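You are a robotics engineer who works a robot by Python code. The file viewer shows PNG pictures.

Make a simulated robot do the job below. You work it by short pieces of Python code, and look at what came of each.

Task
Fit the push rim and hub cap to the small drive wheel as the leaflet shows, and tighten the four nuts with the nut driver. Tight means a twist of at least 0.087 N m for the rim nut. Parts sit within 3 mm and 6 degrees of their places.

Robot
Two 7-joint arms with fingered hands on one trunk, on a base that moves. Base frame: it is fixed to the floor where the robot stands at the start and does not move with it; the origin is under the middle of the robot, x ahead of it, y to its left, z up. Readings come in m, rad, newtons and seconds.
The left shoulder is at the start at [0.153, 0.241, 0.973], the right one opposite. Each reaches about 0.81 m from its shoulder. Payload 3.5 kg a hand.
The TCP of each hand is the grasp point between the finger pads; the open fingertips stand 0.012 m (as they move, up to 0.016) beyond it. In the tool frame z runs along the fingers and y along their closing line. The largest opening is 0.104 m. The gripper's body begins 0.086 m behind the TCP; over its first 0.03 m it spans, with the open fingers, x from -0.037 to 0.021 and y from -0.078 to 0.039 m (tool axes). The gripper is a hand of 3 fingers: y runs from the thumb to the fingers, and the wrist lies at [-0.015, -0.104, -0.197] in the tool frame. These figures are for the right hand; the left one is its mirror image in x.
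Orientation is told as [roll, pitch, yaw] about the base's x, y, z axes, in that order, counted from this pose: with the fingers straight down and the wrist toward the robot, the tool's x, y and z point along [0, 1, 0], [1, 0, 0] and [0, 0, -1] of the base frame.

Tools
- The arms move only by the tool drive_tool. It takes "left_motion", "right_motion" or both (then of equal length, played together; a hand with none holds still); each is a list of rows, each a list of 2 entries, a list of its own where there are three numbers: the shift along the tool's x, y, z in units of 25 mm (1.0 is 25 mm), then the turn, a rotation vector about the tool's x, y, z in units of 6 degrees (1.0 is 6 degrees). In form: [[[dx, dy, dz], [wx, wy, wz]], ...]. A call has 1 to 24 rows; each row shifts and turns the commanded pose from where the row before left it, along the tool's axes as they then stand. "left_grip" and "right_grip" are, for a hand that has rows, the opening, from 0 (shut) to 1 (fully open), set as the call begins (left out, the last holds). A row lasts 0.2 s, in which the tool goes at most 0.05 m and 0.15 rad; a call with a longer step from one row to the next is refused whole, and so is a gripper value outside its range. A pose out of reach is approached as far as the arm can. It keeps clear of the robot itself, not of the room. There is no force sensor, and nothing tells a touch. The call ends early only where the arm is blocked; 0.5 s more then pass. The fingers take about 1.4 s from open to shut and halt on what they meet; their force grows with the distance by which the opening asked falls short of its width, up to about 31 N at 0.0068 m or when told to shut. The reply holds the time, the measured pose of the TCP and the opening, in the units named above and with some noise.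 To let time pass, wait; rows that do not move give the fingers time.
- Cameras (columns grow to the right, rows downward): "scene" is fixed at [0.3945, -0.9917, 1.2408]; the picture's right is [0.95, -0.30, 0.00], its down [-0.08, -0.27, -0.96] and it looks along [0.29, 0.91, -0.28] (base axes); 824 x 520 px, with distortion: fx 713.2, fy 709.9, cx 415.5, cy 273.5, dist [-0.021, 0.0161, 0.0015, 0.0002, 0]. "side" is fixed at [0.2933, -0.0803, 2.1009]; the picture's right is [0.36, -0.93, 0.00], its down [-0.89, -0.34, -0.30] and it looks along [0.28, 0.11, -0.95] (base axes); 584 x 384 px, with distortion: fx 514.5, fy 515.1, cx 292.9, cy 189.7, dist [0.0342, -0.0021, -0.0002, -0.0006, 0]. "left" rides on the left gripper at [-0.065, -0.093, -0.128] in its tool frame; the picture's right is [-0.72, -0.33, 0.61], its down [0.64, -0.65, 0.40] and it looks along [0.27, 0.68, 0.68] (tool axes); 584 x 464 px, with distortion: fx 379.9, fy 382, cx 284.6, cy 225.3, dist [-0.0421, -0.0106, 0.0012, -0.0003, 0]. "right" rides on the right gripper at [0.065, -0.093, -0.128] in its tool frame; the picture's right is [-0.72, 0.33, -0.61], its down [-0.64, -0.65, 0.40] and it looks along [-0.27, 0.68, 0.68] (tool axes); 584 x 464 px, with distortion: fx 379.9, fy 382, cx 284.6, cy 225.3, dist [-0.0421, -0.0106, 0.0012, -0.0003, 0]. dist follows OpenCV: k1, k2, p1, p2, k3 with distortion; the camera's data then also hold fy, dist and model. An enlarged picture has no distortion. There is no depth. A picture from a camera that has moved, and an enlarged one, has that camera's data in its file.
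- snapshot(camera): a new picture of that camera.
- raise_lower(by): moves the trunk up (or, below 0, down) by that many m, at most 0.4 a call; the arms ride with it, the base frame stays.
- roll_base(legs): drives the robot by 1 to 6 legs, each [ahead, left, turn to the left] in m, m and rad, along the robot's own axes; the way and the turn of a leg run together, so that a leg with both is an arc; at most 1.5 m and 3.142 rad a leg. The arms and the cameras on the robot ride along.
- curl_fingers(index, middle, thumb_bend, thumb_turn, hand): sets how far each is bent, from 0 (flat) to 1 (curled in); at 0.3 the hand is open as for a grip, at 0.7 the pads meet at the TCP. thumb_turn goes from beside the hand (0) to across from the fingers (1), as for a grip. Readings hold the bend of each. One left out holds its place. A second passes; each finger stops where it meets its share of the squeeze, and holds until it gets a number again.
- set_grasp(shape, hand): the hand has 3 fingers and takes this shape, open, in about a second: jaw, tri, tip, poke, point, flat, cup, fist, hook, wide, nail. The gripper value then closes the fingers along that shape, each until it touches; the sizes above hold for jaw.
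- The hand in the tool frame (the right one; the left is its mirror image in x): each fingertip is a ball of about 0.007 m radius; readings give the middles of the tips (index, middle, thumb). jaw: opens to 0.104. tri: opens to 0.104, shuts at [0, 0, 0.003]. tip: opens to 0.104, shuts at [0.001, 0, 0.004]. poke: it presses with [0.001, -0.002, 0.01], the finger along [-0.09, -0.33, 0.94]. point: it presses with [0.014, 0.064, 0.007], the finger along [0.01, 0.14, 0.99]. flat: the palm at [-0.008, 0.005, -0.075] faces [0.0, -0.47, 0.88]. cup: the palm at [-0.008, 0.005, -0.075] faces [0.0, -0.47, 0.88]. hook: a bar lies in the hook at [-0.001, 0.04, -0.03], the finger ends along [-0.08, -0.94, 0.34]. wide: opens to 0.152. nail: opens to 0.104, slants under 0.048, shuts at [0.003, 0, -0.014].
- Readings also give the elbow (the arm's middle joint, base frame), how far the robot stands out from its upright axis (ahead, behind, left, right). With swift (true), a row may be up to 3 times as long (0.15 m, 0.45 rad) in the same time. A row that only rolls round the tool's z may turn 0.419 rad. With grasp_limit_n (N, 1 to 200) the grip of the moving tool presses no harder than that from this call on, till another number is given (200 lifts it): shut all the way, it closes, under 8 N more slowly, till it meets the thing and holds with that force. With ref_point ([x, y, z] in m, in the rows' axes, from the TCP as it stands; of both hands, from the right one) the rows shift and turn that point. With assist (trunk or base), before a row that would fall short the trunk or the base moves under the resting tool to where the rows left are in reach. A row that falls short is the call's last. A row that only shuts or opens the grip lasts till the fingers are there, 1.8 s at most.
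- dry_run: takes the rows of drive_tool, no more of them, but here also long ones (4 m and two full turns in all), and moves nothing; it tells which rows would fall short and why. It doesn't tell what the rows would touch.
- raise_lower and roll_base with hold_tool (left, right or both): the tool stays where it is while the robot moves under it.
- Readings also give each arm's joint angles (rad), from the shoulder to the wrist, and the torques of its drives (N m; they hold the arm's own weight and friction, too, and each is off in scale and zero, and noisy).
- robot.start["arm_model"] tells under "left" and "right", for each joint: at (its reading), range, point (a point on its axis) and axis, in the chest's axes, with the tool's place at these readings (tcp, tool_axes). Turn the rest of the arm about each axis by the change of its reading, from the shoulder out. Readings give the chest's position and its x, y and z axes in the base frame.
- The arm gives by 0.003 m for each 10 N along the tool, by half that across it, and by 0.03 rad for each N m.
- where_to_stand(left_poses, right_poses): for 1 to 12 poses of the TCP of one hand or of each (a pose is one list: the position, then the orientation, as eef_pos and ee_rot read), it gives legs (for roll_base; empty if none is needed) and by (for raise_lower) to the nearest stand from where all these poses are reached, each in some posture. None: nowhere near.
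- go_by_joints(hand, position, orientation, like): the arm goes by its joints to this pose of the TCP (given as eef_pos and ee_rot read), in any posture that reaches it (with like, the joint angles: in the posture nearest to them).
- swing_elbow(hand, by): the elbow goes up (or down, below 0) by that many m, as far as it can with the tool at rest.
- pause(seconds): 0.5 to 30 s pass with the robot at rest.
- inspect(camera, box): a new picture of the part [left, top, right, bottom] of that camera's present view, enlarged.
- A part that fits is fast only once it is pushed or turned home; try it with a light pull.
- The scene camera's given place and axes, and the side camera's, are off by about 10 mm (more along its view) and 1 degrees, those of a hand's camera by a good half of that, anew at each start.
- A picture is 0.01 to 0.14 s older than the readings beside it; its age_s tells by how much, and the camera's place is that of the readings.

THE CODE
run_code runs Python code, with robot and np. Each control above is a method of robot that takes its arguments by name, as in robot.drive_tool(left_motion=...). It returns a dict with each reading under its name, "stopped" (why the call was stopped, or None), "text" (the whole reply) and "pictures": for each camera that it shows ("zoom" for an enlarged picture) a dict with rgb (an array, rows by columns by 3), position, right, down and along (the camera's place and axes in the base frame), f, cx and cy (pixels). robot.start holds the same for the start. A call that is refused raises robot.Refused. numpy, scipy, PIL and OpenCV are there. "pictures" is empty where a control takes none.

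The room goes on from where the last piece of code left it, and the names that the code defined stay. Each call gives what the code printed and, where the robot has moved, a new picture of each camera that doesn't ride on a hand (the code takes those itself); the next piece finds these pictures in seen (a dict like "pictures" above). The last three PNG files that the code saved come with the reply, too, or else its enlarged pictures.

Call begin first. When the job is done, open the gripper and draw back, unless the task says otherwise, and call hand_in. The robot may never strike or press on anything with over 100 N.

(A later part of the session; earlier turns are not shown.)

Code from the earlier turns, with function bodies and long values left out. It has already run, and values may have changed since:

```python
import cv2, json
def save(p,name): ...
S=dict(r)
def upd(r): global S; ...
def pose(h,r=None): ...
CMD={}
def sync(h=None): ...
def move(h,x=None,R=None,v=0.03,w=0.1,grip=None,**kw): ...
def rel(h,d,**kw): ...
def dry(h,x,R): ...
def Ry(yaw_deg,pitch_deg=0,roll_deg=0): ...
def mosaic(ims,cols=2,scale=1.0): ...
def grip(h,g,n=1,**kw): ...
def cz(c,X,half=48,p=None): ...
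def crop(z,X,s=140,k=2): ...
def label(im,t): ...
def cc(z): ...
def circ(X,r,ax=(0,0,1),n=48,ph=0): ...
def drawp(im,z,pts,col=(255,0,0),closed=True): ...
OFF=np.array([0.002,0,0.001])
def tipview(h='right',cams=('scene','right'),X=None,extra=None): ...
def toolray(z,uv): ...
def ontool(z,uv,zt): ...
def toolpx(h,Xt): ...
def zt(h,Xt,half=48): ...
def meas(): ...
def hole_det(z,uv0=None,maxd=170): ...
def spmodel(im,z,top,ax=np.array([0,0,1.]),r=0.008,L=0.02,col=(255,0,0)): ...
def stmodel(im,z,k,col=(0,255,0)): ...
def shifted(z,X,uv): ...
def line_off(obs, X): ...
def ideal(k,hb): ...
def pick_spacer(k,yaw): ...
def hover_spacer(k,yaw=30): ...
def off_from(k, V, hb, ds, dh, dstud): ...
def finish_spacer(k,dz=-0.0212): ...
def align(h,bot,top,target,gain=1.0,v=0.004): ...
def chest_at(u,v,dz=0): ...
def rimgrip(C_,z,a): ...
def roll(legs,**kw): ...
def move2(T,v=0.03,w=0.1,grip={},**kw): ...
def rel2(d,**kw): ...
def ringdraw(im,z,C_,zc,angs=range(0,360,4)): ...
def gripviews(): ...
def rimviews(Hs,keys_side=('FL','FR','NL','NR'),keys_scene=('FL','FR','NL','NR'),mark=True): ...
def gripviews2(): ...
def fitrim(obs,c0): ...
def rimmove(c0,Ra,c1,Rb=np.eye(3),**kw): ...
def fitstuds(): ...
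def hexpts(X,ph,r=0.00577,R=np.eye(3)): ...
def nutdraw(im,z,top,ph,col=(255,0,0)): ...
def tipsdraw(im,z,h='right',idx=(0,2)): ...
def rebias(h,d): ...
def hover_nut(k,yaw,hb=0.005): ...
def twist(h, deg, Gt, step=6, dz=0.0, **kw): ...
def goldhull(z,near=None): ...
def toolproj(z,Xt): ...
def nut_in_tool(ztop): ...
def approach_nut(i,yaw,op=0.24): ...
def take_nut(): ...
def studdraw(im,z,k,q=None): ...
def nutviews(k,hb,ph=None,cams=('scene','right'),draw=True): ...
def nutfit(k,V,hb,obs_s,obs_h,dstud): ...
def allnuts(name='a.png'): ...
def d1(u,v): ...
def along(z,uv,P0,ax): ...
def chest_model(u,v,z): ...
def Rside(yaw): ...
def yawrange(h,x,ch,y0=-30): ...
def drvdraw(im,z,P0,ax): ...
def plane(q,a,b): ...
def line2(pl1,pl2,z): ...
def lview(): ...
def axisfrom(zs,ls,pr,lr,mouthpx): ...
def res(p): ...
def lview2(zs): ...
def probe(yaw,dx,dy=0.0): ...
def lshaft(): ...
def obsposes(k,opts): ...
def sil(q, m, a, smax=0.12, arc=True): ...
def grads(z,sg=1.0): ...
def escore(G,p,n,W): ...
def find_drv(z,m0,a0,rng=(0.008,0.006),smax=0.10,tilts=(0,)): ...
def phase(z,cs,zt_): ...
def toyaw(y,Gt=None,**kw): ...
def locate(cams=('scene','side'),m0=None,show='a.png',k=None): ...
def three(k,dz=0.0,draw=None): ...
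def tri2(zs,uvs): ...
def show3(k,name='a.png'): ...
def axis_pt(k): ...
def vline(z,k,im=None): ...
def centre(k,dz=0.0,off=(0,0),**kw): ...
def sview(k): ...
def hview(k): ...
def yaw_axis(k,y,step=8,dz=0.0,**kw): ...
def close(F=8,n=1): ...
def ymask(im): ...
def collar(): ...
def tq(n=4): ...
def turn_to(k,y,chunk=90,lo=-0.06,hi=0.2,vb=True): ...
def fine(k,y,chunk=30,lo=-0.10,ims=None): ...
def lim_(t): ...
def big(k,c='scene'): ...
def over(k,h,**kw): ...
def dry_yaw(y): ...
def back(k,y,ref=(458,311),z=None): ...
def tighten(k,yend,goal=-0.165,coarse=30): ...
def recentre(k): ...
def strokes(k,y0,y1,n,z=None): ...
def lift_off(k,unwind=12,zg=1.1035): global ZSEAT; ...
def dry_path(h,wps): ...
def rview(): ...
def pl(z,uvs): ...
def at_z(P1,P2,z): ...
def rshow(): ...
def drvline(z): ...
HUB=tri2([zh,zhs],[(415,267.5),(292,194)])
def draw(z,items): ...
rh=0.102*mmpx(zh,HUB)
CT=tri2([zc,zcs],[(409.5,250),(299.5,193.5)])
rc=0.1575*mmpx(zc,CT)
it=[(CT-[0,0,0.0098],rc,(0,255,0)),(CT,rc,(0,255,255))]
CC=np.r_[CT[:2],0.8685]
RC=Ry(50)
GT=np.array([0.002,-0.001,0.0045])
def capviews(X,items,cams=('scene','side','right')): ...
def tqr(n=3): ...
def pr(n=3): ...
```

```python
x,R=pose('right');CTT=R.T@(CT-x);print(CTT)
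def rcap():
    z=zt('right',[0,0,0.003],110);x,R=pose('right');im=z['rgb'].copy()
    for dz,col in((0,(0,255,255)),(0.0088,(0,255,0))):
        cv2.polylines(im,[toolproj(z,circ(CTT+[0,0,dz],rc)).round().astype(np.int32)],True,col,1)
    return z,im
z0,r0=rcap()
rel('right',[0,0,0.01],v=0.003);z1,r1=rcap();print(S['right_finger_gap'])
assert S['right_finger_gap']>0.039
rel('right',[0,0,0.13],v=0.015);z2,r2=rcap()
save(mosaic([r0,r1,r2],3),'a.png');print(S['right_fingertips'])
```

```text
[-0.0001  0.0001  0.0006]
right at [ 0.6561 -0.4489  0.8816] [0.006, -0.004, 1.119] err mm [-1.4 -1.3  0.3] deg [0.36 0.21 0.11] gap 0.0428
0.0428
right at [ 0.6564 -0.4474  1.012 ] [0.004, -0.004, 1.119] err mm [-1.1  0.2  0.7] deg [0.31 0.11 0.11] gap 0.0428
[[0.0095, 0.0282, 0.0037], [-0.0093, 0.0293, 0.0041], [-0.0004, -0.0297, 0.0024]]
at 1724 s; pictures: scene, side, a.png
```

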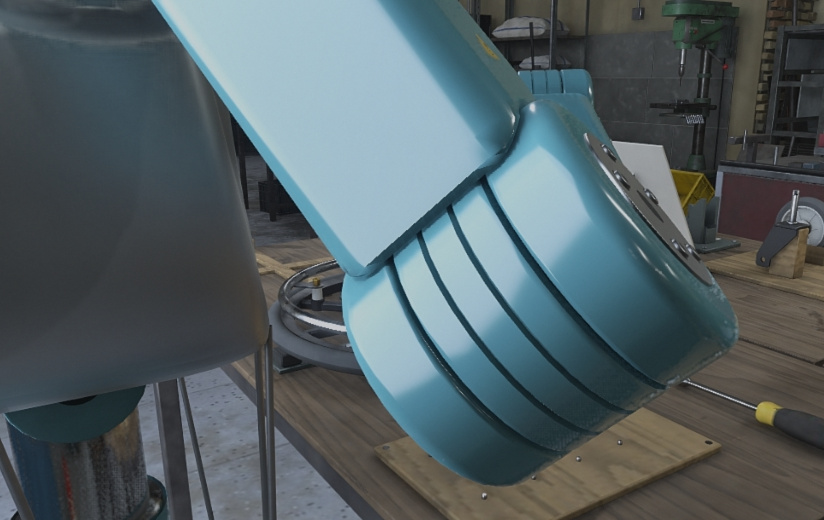

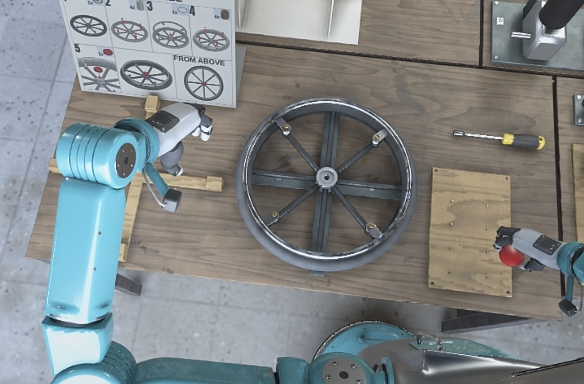

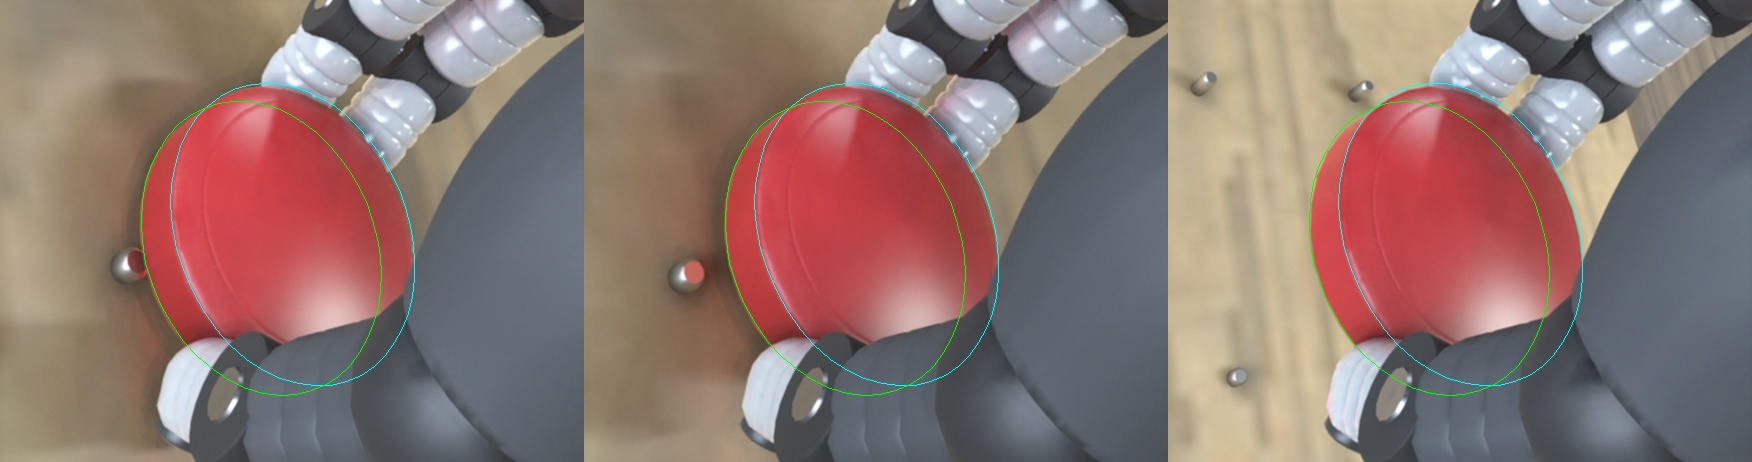

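```python
rel('right',[0,0,0.02],quiet=True)
roll([[0.0,0.26,0]]);sync()
RH=Ry(5)
def capto(h,R=None,**kw):
    R=RH if R is None else R
    return move('right',HUB+[0,0,0.0086+h]-R@CTT,R,**kw)
print(dry('right',HUB+[0,0,0.0086]-RH@CTT,RH).split('\n')[0])
capto(0.09,v=0.02,w=0.08)
capto(0.016,v=0.01);print(S['right_joint angles'],S['right_elbow'],S['right_finger_gap'])
def hubviews(name='a.png',lines=True):
    zs=crop(cz('scene',HUB+[0,0,0.008],69),HUB+[0,0,0.008],300,2);zd=crop(cz('side',HUB,48),HUB+[0,0,0.005],240,2)
    zr,ir=rcap()
    it_=[(HUB,rh,(0,0,255))] if lines else []
    save(mosaic([draw(zs,it_),draw(zd,it_),ir],3),name);return zs,zd,zr
zs,zd,zr=hubviews()
```

```text
base [ 0.1888 -0.1964] -0.36 None chest axes: [[0.9717, 0.2347, -0.0266], [-0.2348, 0.972, -0.0008], [0.0256, 0.0071, 0.9996]]
left [0.7 2.4 2.4]
right [0.  2.2 1.6]
every row is in reach
right at [ 0.7161 -0.0117  1.0097] [0.003, 0.0, 0.328] err mm [ 0.3  0.2 -2.3] deg [ 0.16  0.06 -0.21] gap 0.0424
right at [ 0.7135 -0.0118  0.9369] [0.003, 0.0, 0.33] err mm [-2.3  0.1 -1.1] deg [ 0.16  0.06 -0.09] gap 0.0418
[0.595, -0.014, -0.915, 1.243, -0.037, -1.162, 0.853] [0.4839, -0.3027, 1.1484] 0.0418
at 1732 s; pictures: scene, side, a.png
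```

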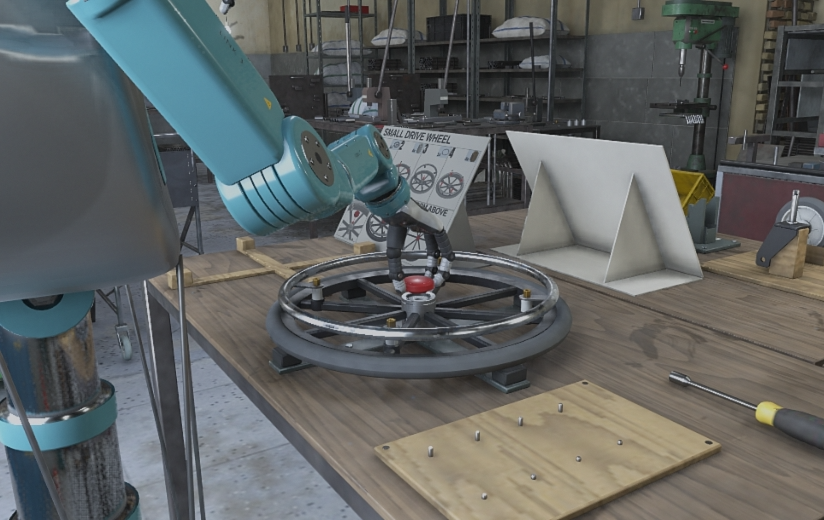

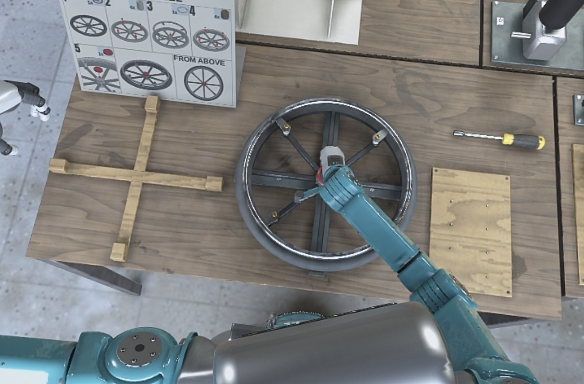

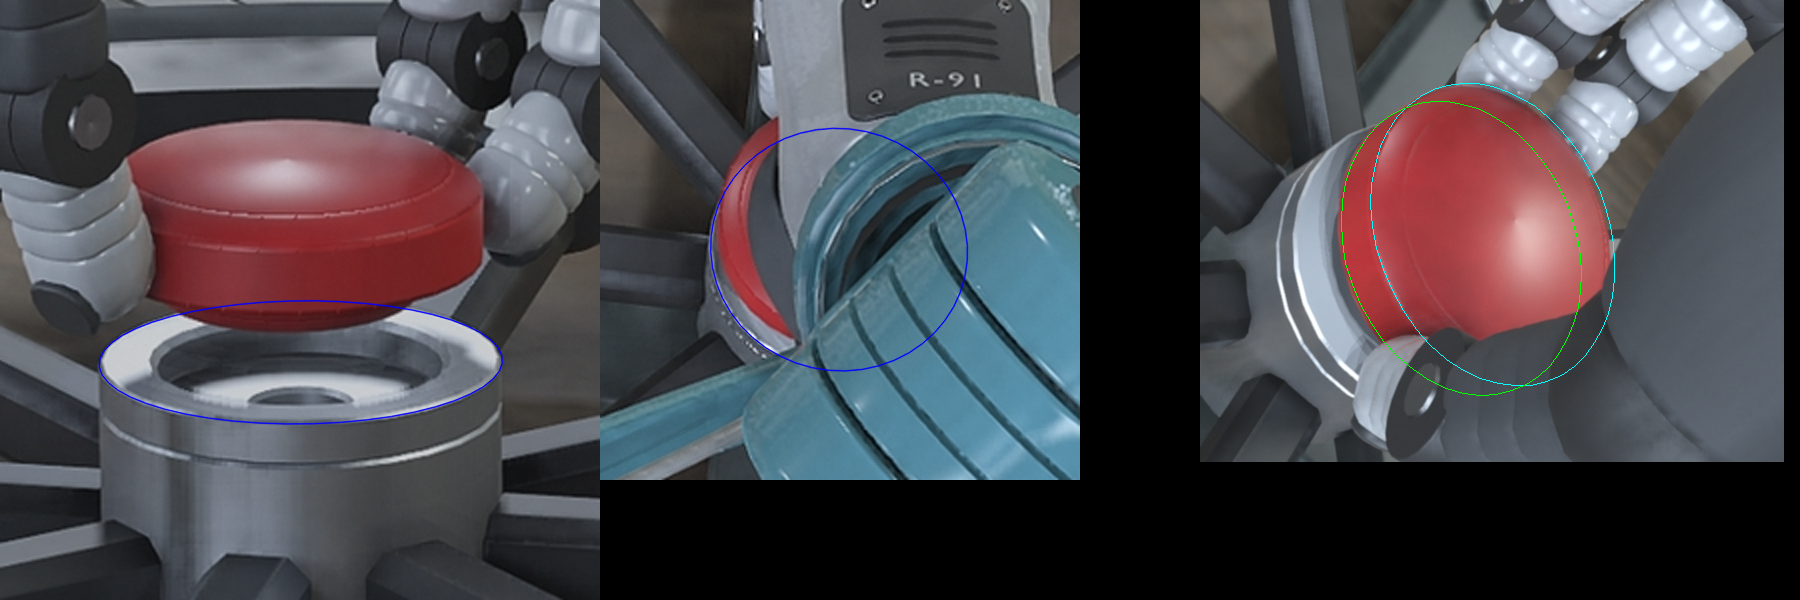

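```python
rel('right',[0.0016,-0.0004,-0.006],v=0.003)
def hubcheck(name='a.png'):
    p=pr(3);x,R=pose('right');h=(p+R@CTT)[2]-HUB[2]-0.0086;print('gap mm',h*1e3,'reading off',((p+R@CTT)-HUB)[:2]*1e3)
    zs=crop(cz('scene',HUB+[0,0,0.008],69),HUB+[0,0,0.008],280,2);zd=crop(cz('side',HUB,48),HUB+[0,0,0.005],186,3)
    it_=[(HUB+[0,0,h+0.0086],rc,(0,255,255)),(HUB+[0,0,h],rc,(0,255,0))]
    zr=zt('right',[0.01,0,0.012],100);ir=zr['rgb'].copy()
    for dz,r_,col in((0.0086,rc,(0,255,0)),(0.0086+h,rh,(0,0,255))):
        cv2.polylines(ir,[toolproj(zr,circ(CTT+[0,0,dz],r_)).round().astype(np.int32)],True,col,1)
    save(mosaic([draw(zs,it_),draw(zd,it_),ir],3),name);return zs,zd,zr
zs,zd,zr=hubcheck()
```

```text
right at [ 0.7188 -0.0128  0.9309] [0.003, 0.0, 0.33] err mm [ 1.4 -0.5 -1.1] deg [ 0.16  0.06 -0.09] gap 0.0418
gap mm 9.26670694542103 reading off [ 2.2115 -1.5341]
at 1735 s; pictures: scene, side, a.png
```

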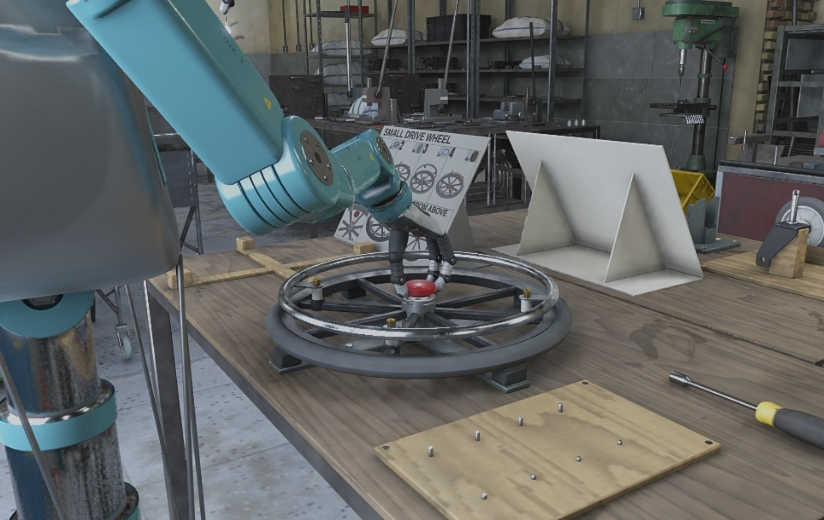

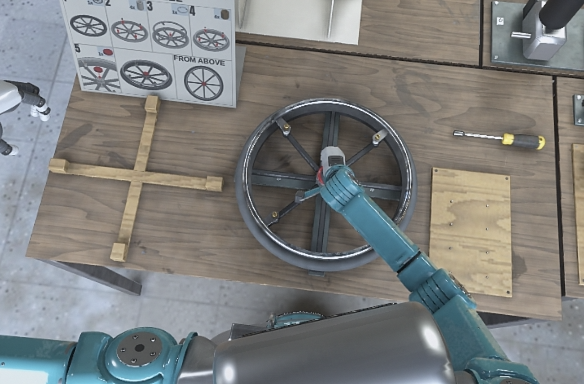

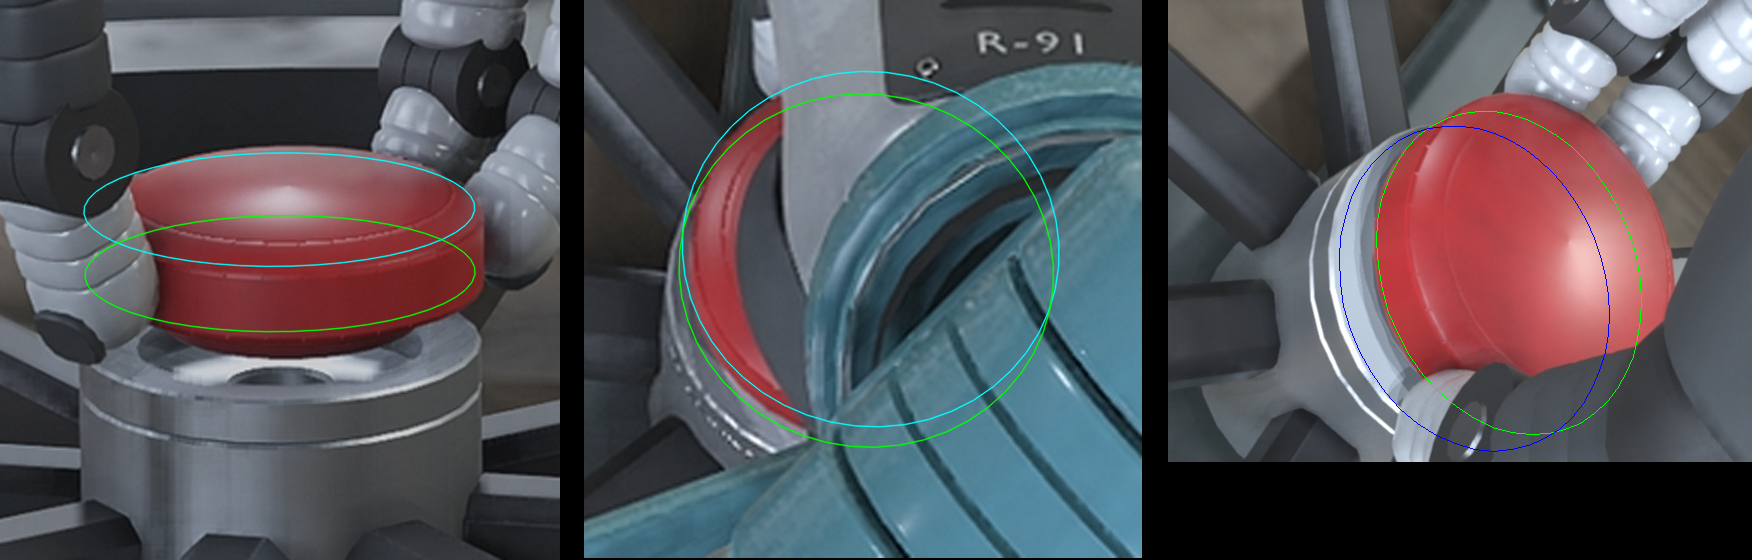

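```python
rel('right',[-0.0011,0.0012,-0.0015],quiet=True)
zs,zd,zr=hubcheck()
```

```text
gap mm 7.500040278754335 reading off [-0.5885  0.7326]
at 1736 s; pictures: scene, side, a.png
```

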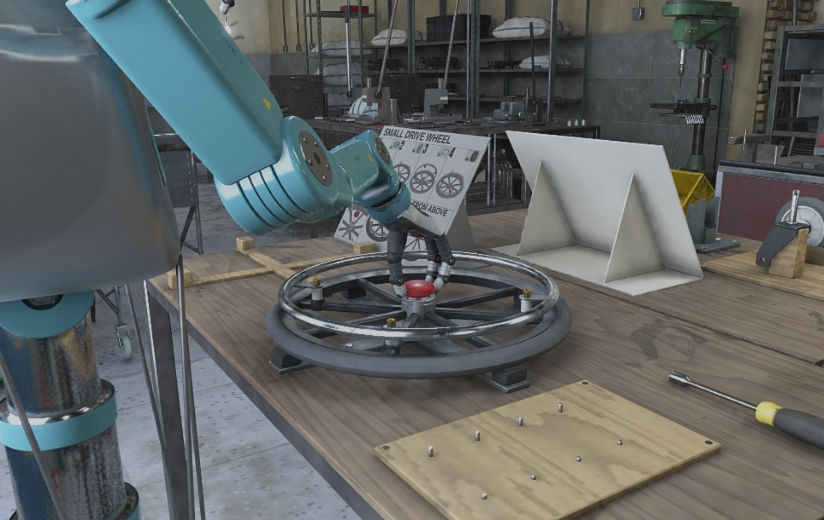

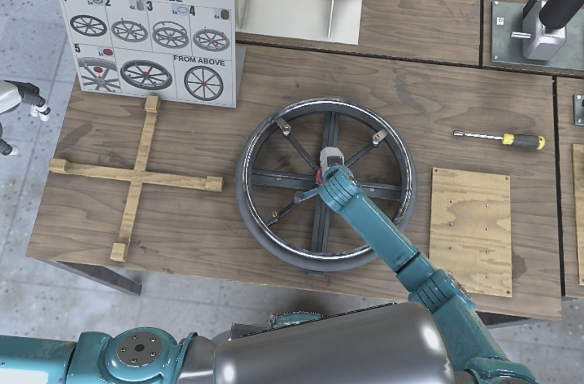

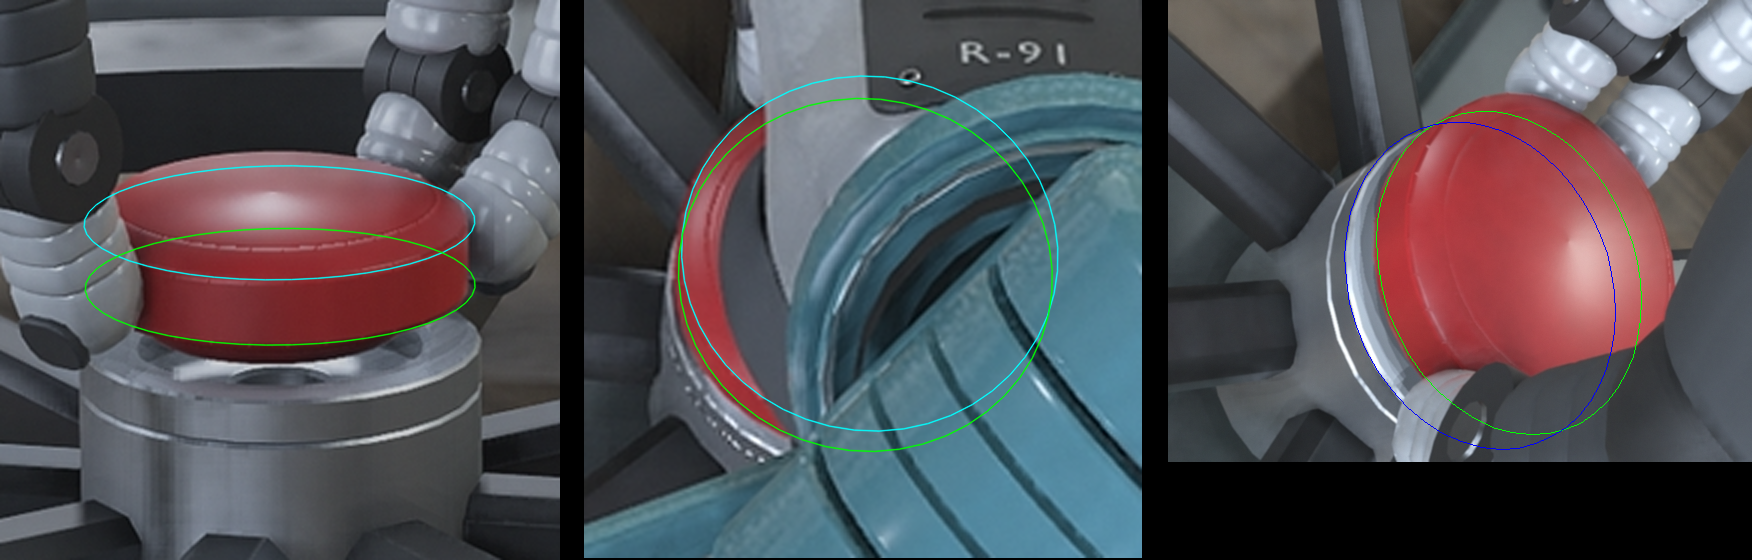

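```python
rel('right',[0.0004,-0.0003,0],quiet=True);print(tqr(2).round(2))
for i in range(3):
    rel('right',[0,0,-0.0014],quiet=True);print(tqr(2).round(2),S['right_finger_gap'])
zs,zd,zr=hubcheck()
```

```text
[ 9.8  -3.99  2.    5.14 -0.34  0.37  0.  ]
[ 9.62 -4.13  1.94  5.28 -0.34  0.36  0.03] 0.0428
[ 9.62 -4.52  2.05  5.28 -0.34  0.35  0.  ] 0.0428
[ 9.8  -4.28  1.98  5.14 -0.32  0.36 -0.  ] 0.042
gap mm 3.1000402787543755 reading off [ 1.8115 -1.0341]
at 1742 s; pictures: scene, side, a.png
```

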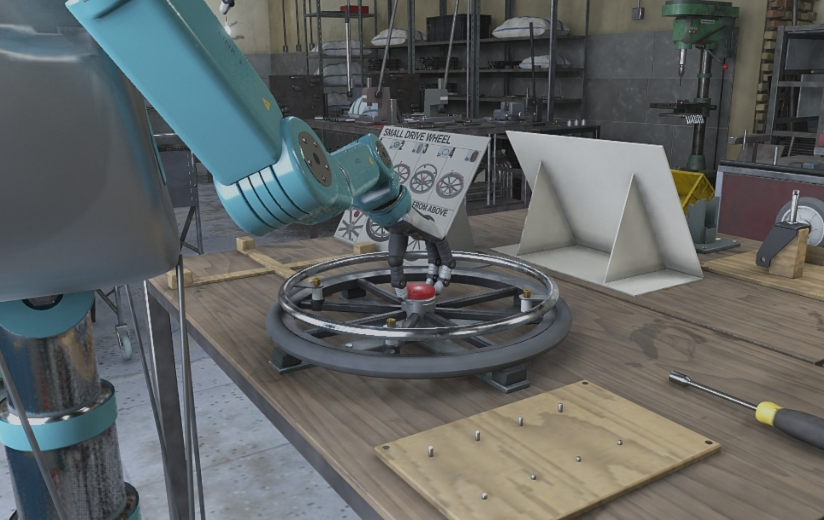

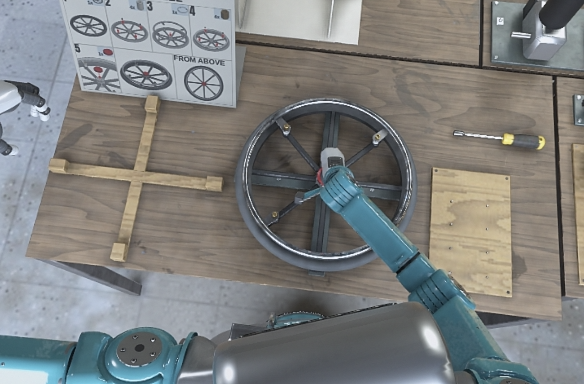

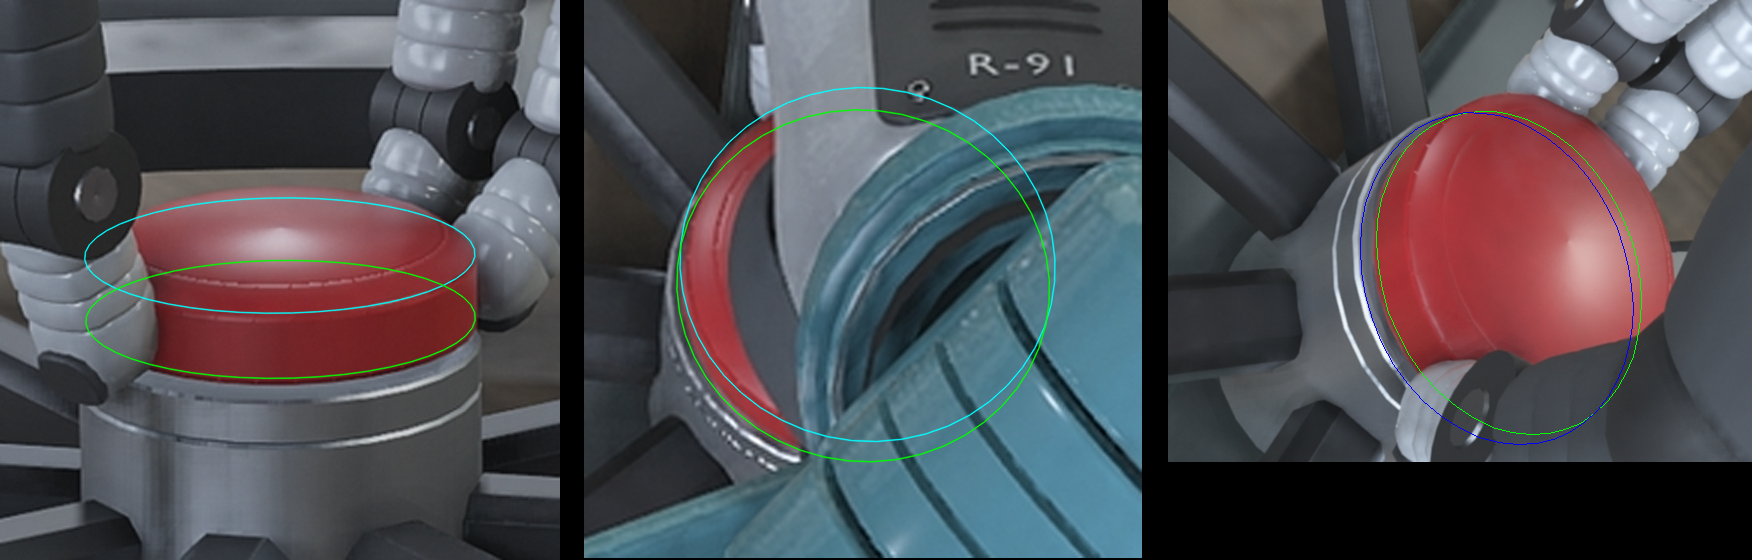

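```python
t0=tqr(3);print(t0.round(2))
for i in range(4):
    rel('right',[0,0,-0.001],quiet=True);t=tqr(2);print(t.round(2),S['right_finger_gap'],S['right_eef_pos'])
    if t0[3]-t[3]>0.8:break
zs,zd,zr=hubcheck()
```

```text
[ 9.4  -3.78  2.06  4.93 -0.4   0.26 -0.03]
[ 8.84 -3.75  1.71  4.64 -0.17  0.23  0.  ] 0.0397 [0.7163, -0.0121, 0.9237]
[ 8.54 -3.87  1.62  4.44 -0.13  0.12 -0.01] 0.0397 [0.7163, -0.0121, 0.9234]
[ 7.32 -4.34  1.13  4.03  0.25  0.03 -0.02] 0.0397 [0.7161, -0.012, 0.9232]
gap mm 1.200467883839814 reading off [ 0.2809 -0.0678]
at 1747 s; pictures: scene, side, a.png
```

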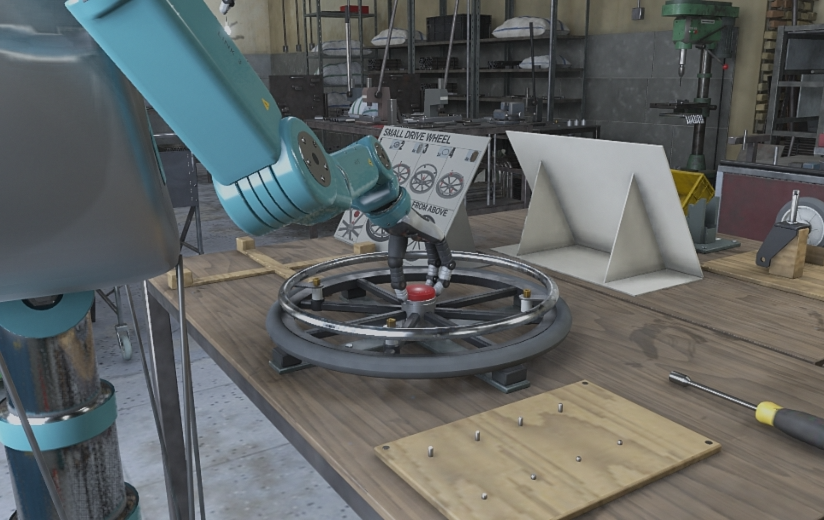

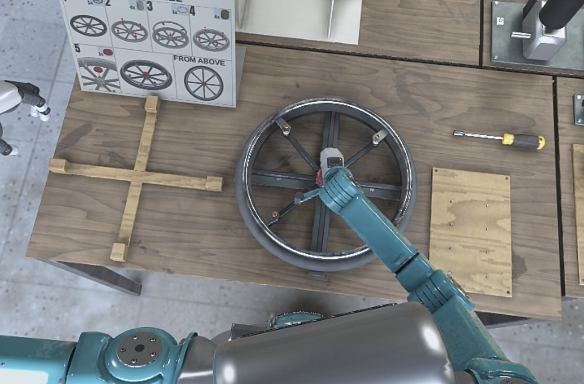

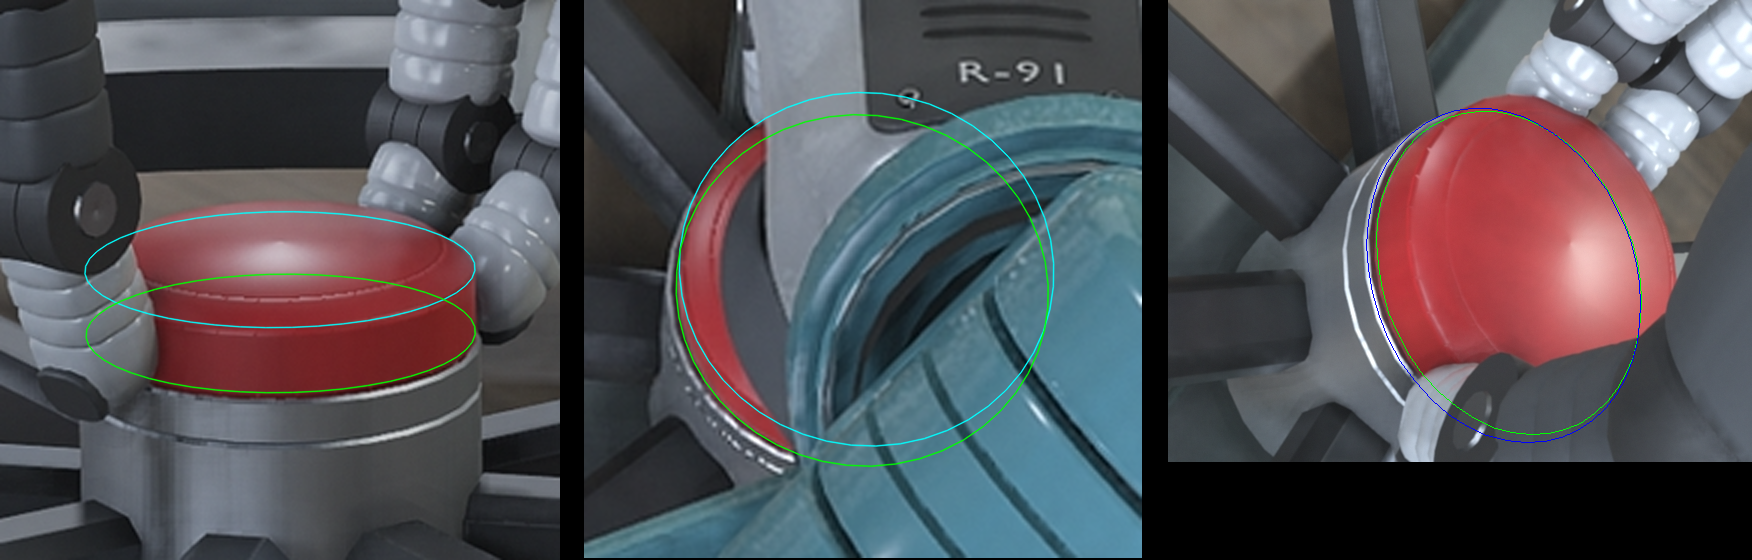

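```python
rel('right',[0,0,0.0012],quiet=True)
grip('right',0.58,n=3)
rel('right',[0,0,0.06],v=0.01,quiet=True)
def capside(): return crop(cz('scene',HUB+[0,0,0.004],69),HUB+[0,0,0.002],240,3)
c0=capside();zr=cz('right',HUB+[0,0,0.005],60)
it_=[(HUB+[0,0,0.0086],rc,(0,255,255)),(HUB,rc,(0,255,0))]
save(mosaic([c0,draw(c0,it_)],2),'a.png');save(zr['rgb'],'b.png')
```

```text
at 1751 s; pictures: scene, side, a.png, b.png
```

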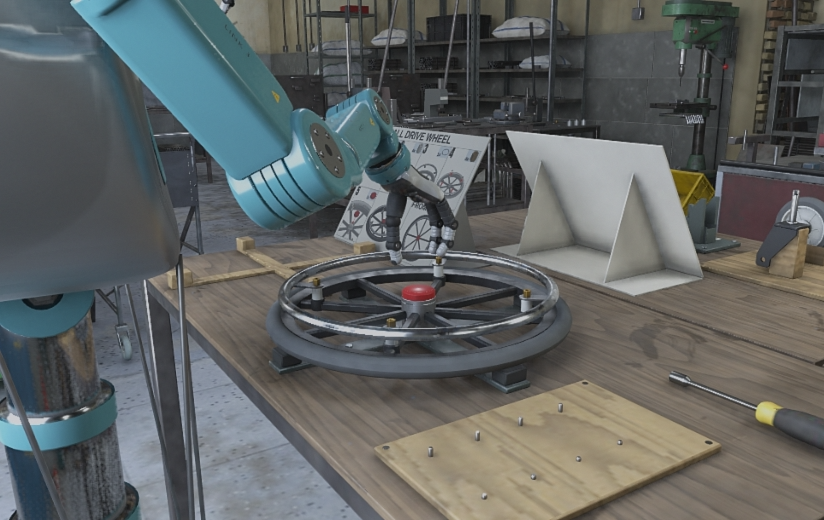

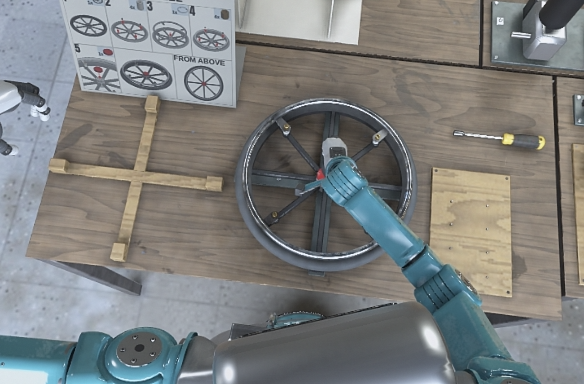

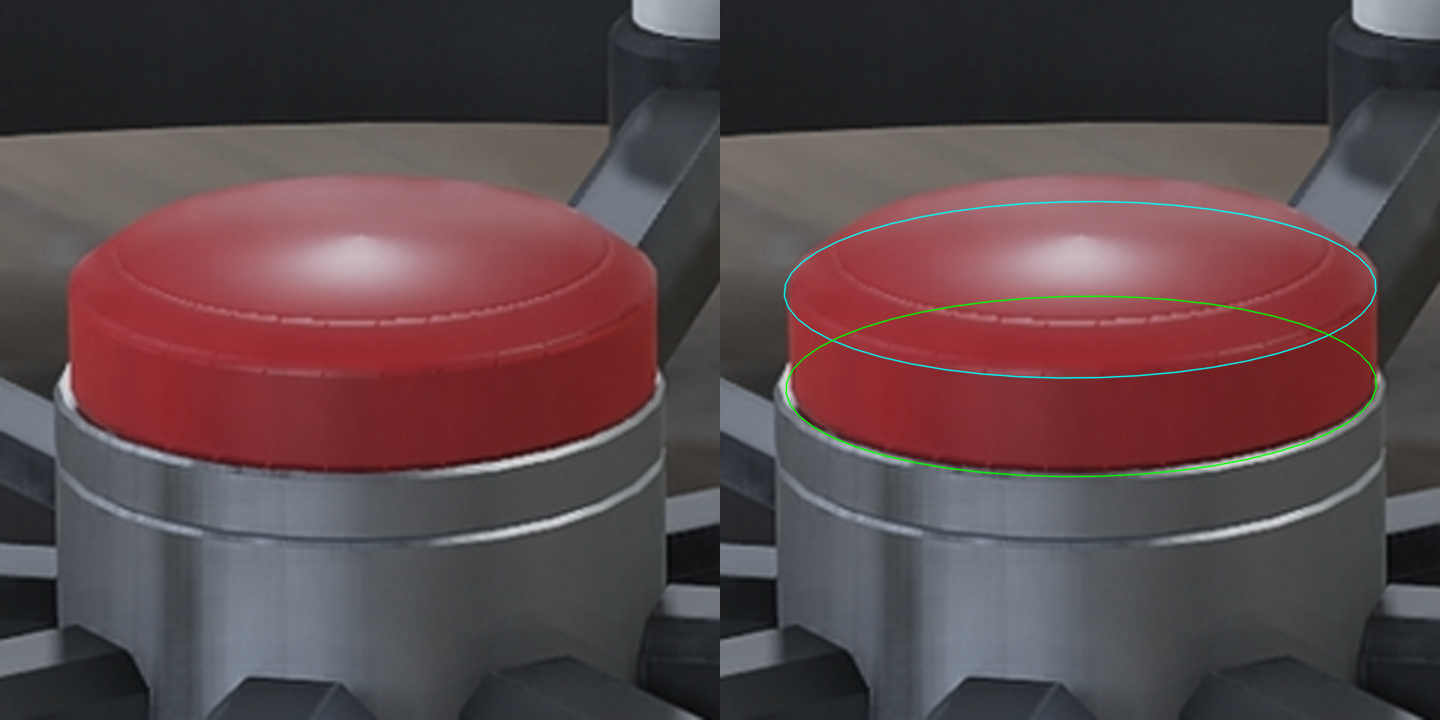

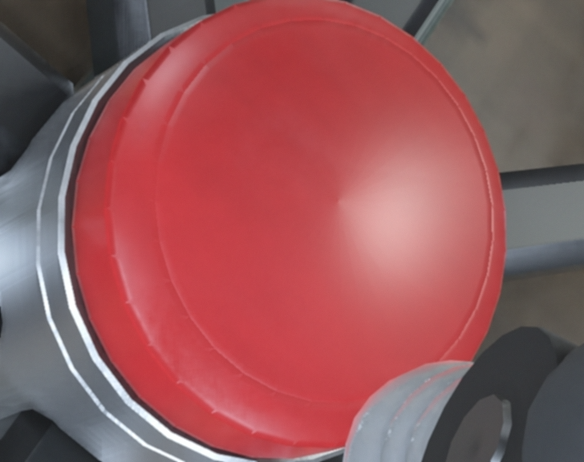

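```python
r=upd(robot.set_grasp(shape='poke',hand='right'));print(S['right_fingertips'],S['right_bend'])
PK=np.array([0.001,-0.002,0.010]);APEX=HUB+[0,0,0.0138]
e=pr(3)-CMD['right'][0];print(e)
move('right',APEX+[0,0,0.006]-RH@(PK+OFF)-e*0.5,RH,v=0.008)
zs=crop(cz('scene',APEX,69),APEX+[0,0,0.005],300,2);zr=zt('right',[0,0,0.012],110)
im=zs['rgb'].copy();drawp(im,zs,np.array([APEX,APEX+[0,0,0.03]]),closed=False)
ir=zr['rgb'].copy();drawp(ir,zr,np.array([APEX,APEX+[0,0,0.03]]),closed=False)
save(mosaic([im,ir],2),'a.png');print(S['right_fingertips'])
```

```text
[[0.0009, 0.0108, 0.0062], [-0.0095, -0.0023, -0.0427], [0.0362, 0.04, -0.031]] [0.63, 0.9, 0.0, 0.06]
[ 0.0002 -0.0004 -0.0012]
right at [ 0.7192 -0.0146  0.9435] [0.002, -0.001, 0.329] err mm [ 0.5 -0.6 -0.7] deg [ 0.13 -0.02 -0.15] gap 0.0
[[0.0009, 0.01, 0.0058], [-0.009, -0.0027, -0.0469], [0.0351, 0.0402, -0.0292]]
at 1756 s; pictures: scene, side, a.png
```

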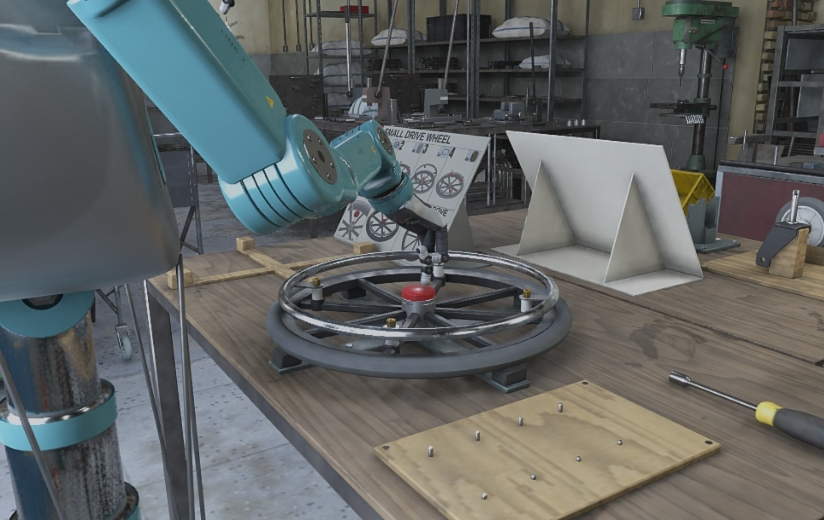

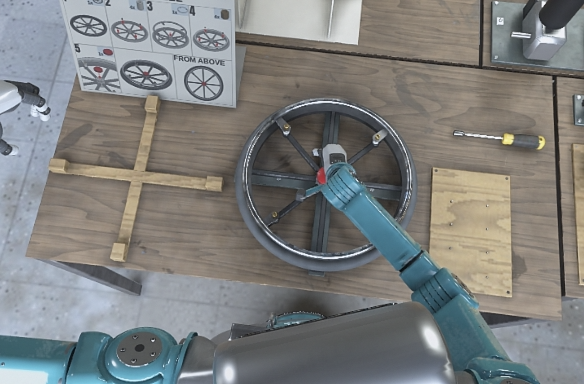

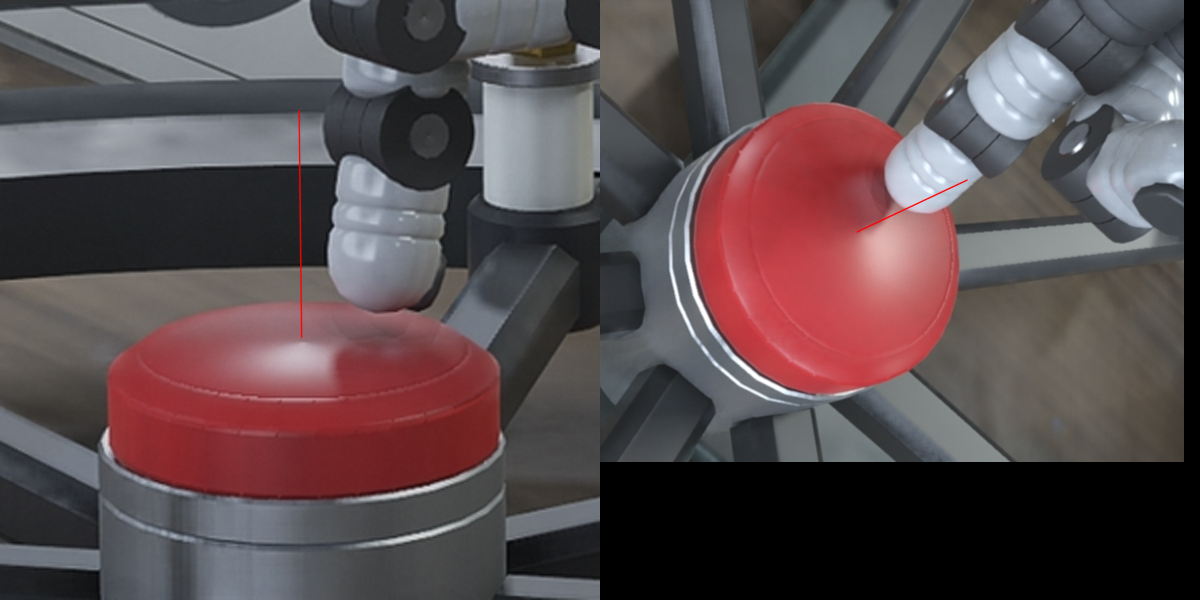

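```python
rel('right',[0,0,0.008],quiet=True)
grip('right',0.0,n=4,grasp_limit_n=200);print(S['right_fingertips'],S['right_bend'])
tp=np.mean([robot.drive_tool(right_motion=[[[0,0,0],[0,0,0]]])['right_fingertips'][0] for i in range(3)],0);print(tp)
e=pr(3)-CMD['right'][0]
move('right',APEX+[0,0,0.007+0.004]-RH@(tp+OFF)-e*0.5,RH,v=0.006)
def pokeview():
    zs=crop(cz('scene',APEX,69),APEX+[0,0,0.005],300,2);zr=zt('right',[0,0.005,0.012],110)
    im=zs['rgb'].copy();drawp(im,zs,np.array([APEX,APEX+[0,0,0.03]]),closed=False)
    ir=zr['rgb'].copy();drawp(ir,zr,np.array([APEX,APEX+[0,0,0.03]]),closed=False)
    return im,ir
save(mosaic(list(pokeview()),2),'a.png')
```

```text
[[0.0009, 0.01, 0.0058], [-0.009, -0.0027, -0.0469], [0.0351, 0.0402, -0.0292]] [0.63, 0.93, 0.0, 0.08]
[0.0009 0.01   0.0058]
right at [ 0.7084 -0.0175  0.9445] [0.002, -0.001, 0.329] err mm [ 0.6 -0.3 -0.6] deg [ 0.13 -0.02 -0.15] gap 0.0
at 1764 s; pictures: scene, side, a.png
```

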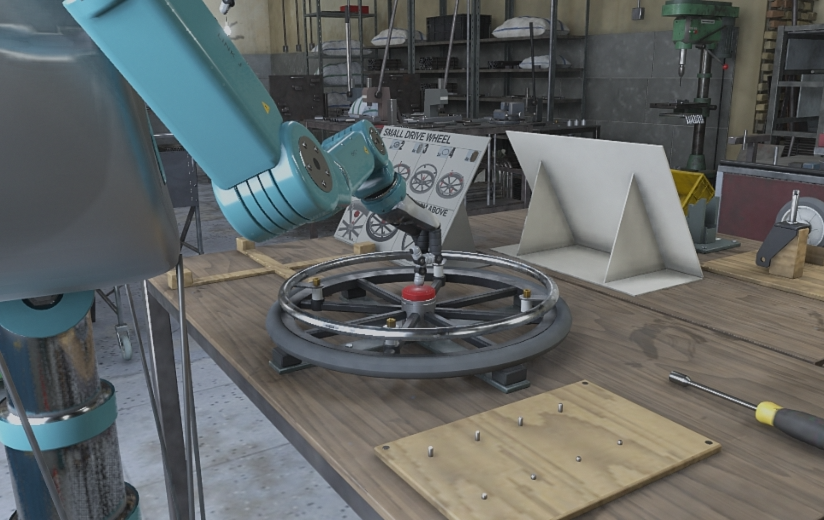

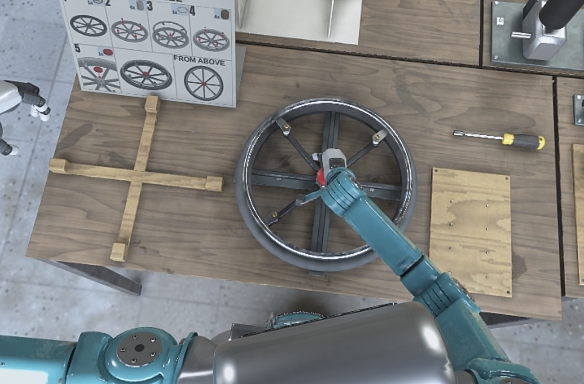

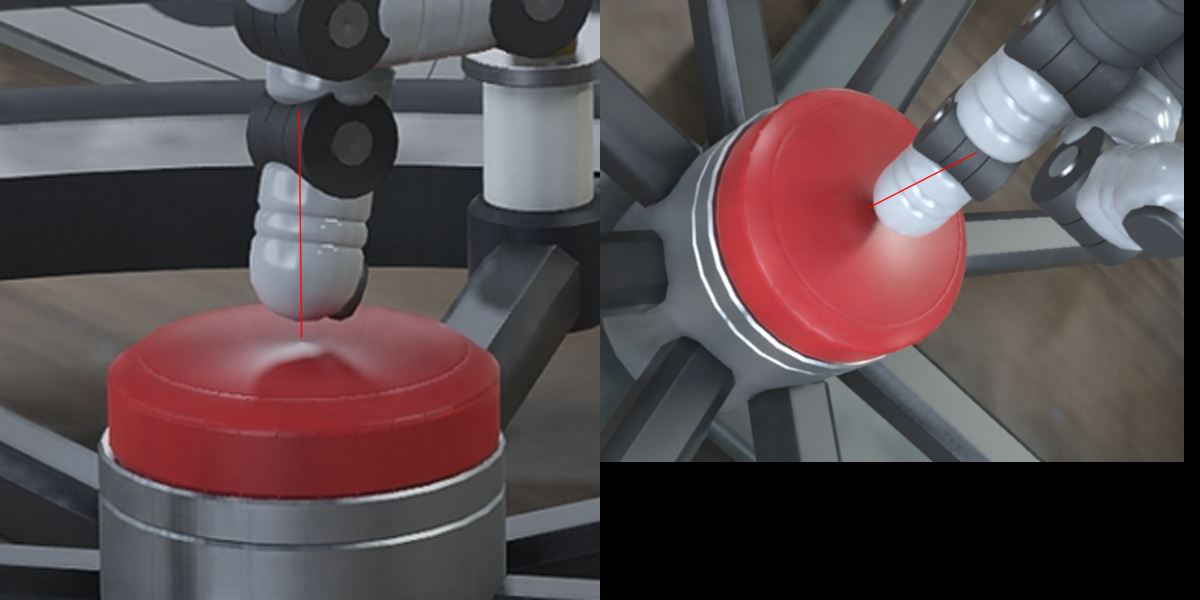

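```python
t0=tqr(4);ims=[]
def edge(): return crop(cz('scene',HUB+[0,0,0.004],69),HUB+[0,0,0.008],230,1.5)['rgb'] if False else cv2.resize(crop(cz('scene',HUB+[0,0,0.004],69),HUB+[0,0,0.008],230,3)['rgb'],None,fx=0.5,fy=0.5,interpolation=cv2.INTER_AREA)
ims.append(label(edge(),'0'))
for i in range(8):
    rel('right',[0,0,-0.002],quiet=True);t=tqr(2);F=(t0[0]-t[0])/0.48
    print(i,'F',round(F,1),(t-t0).round(2),S['right_eef_pos'],S['right_fingertips'][0]);ims.append(label(edge(),'%.0fN'%F))
    if F>24:break
save(mosaic(ims,5),'a.png')
```

```text
0 F -0.2 [ 0.08  0.2   0.11 -0.03 -0.    0.01  0.  ] [0.7069, -0.0174, 0.9415] [0.0015, 0.0088, 0.0054]
1 F 1.0 [-0.49  0.55 -0.04 -0.25  0.03 -0.03 -0.02] [0.7083, -0.0171, 0.9409] [0.0008, 0.0063, 0.0054]
2 F 0.9 [-0.44  0.54 -0.1  -1.05  0.06 -0.06 -0.02] [0.7102, -0.0173, 0.9402] [0.0018, 0.0042, 0.0042]
3 F 4.4 [-2.11  0.33 -0.67 -1.2   0.46 -0.37 -0.06] [0.7104, -0.0177, 0.9385] [0.0013, 0.0004, 0.0018]
4 F 3.6 [-1.71  1.3  -0.45 -1.3   0.18 -0.44 -0.09] [0.707, -0.0182, 0.9356] [0.0037, -0.0073, -0.0011]
5 F 6.7 [-3.2   0.35 -1.3  -1.62  0.84 -0.26 -0.02] [0.7074, -0.0177, 0.9354] [0.004, -0.0089, -0.0012]
6 F 7.6 [-3.62  2.94 -0.94 -3.26  0.22 -0.64 -0.12] [0.7078, -0.0157, 0.9342] [0.0043, -0.0099, -0.0022]
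7 F 11.6 [-5.58  2.99 -1.9  -4.28  0.74 -0.98 -0.19] [0.7077, -0.0157, 0.9341] [0.0038, -0.0094, -0.0029]
at 1785 s; pictures: scene, side, a.png
```

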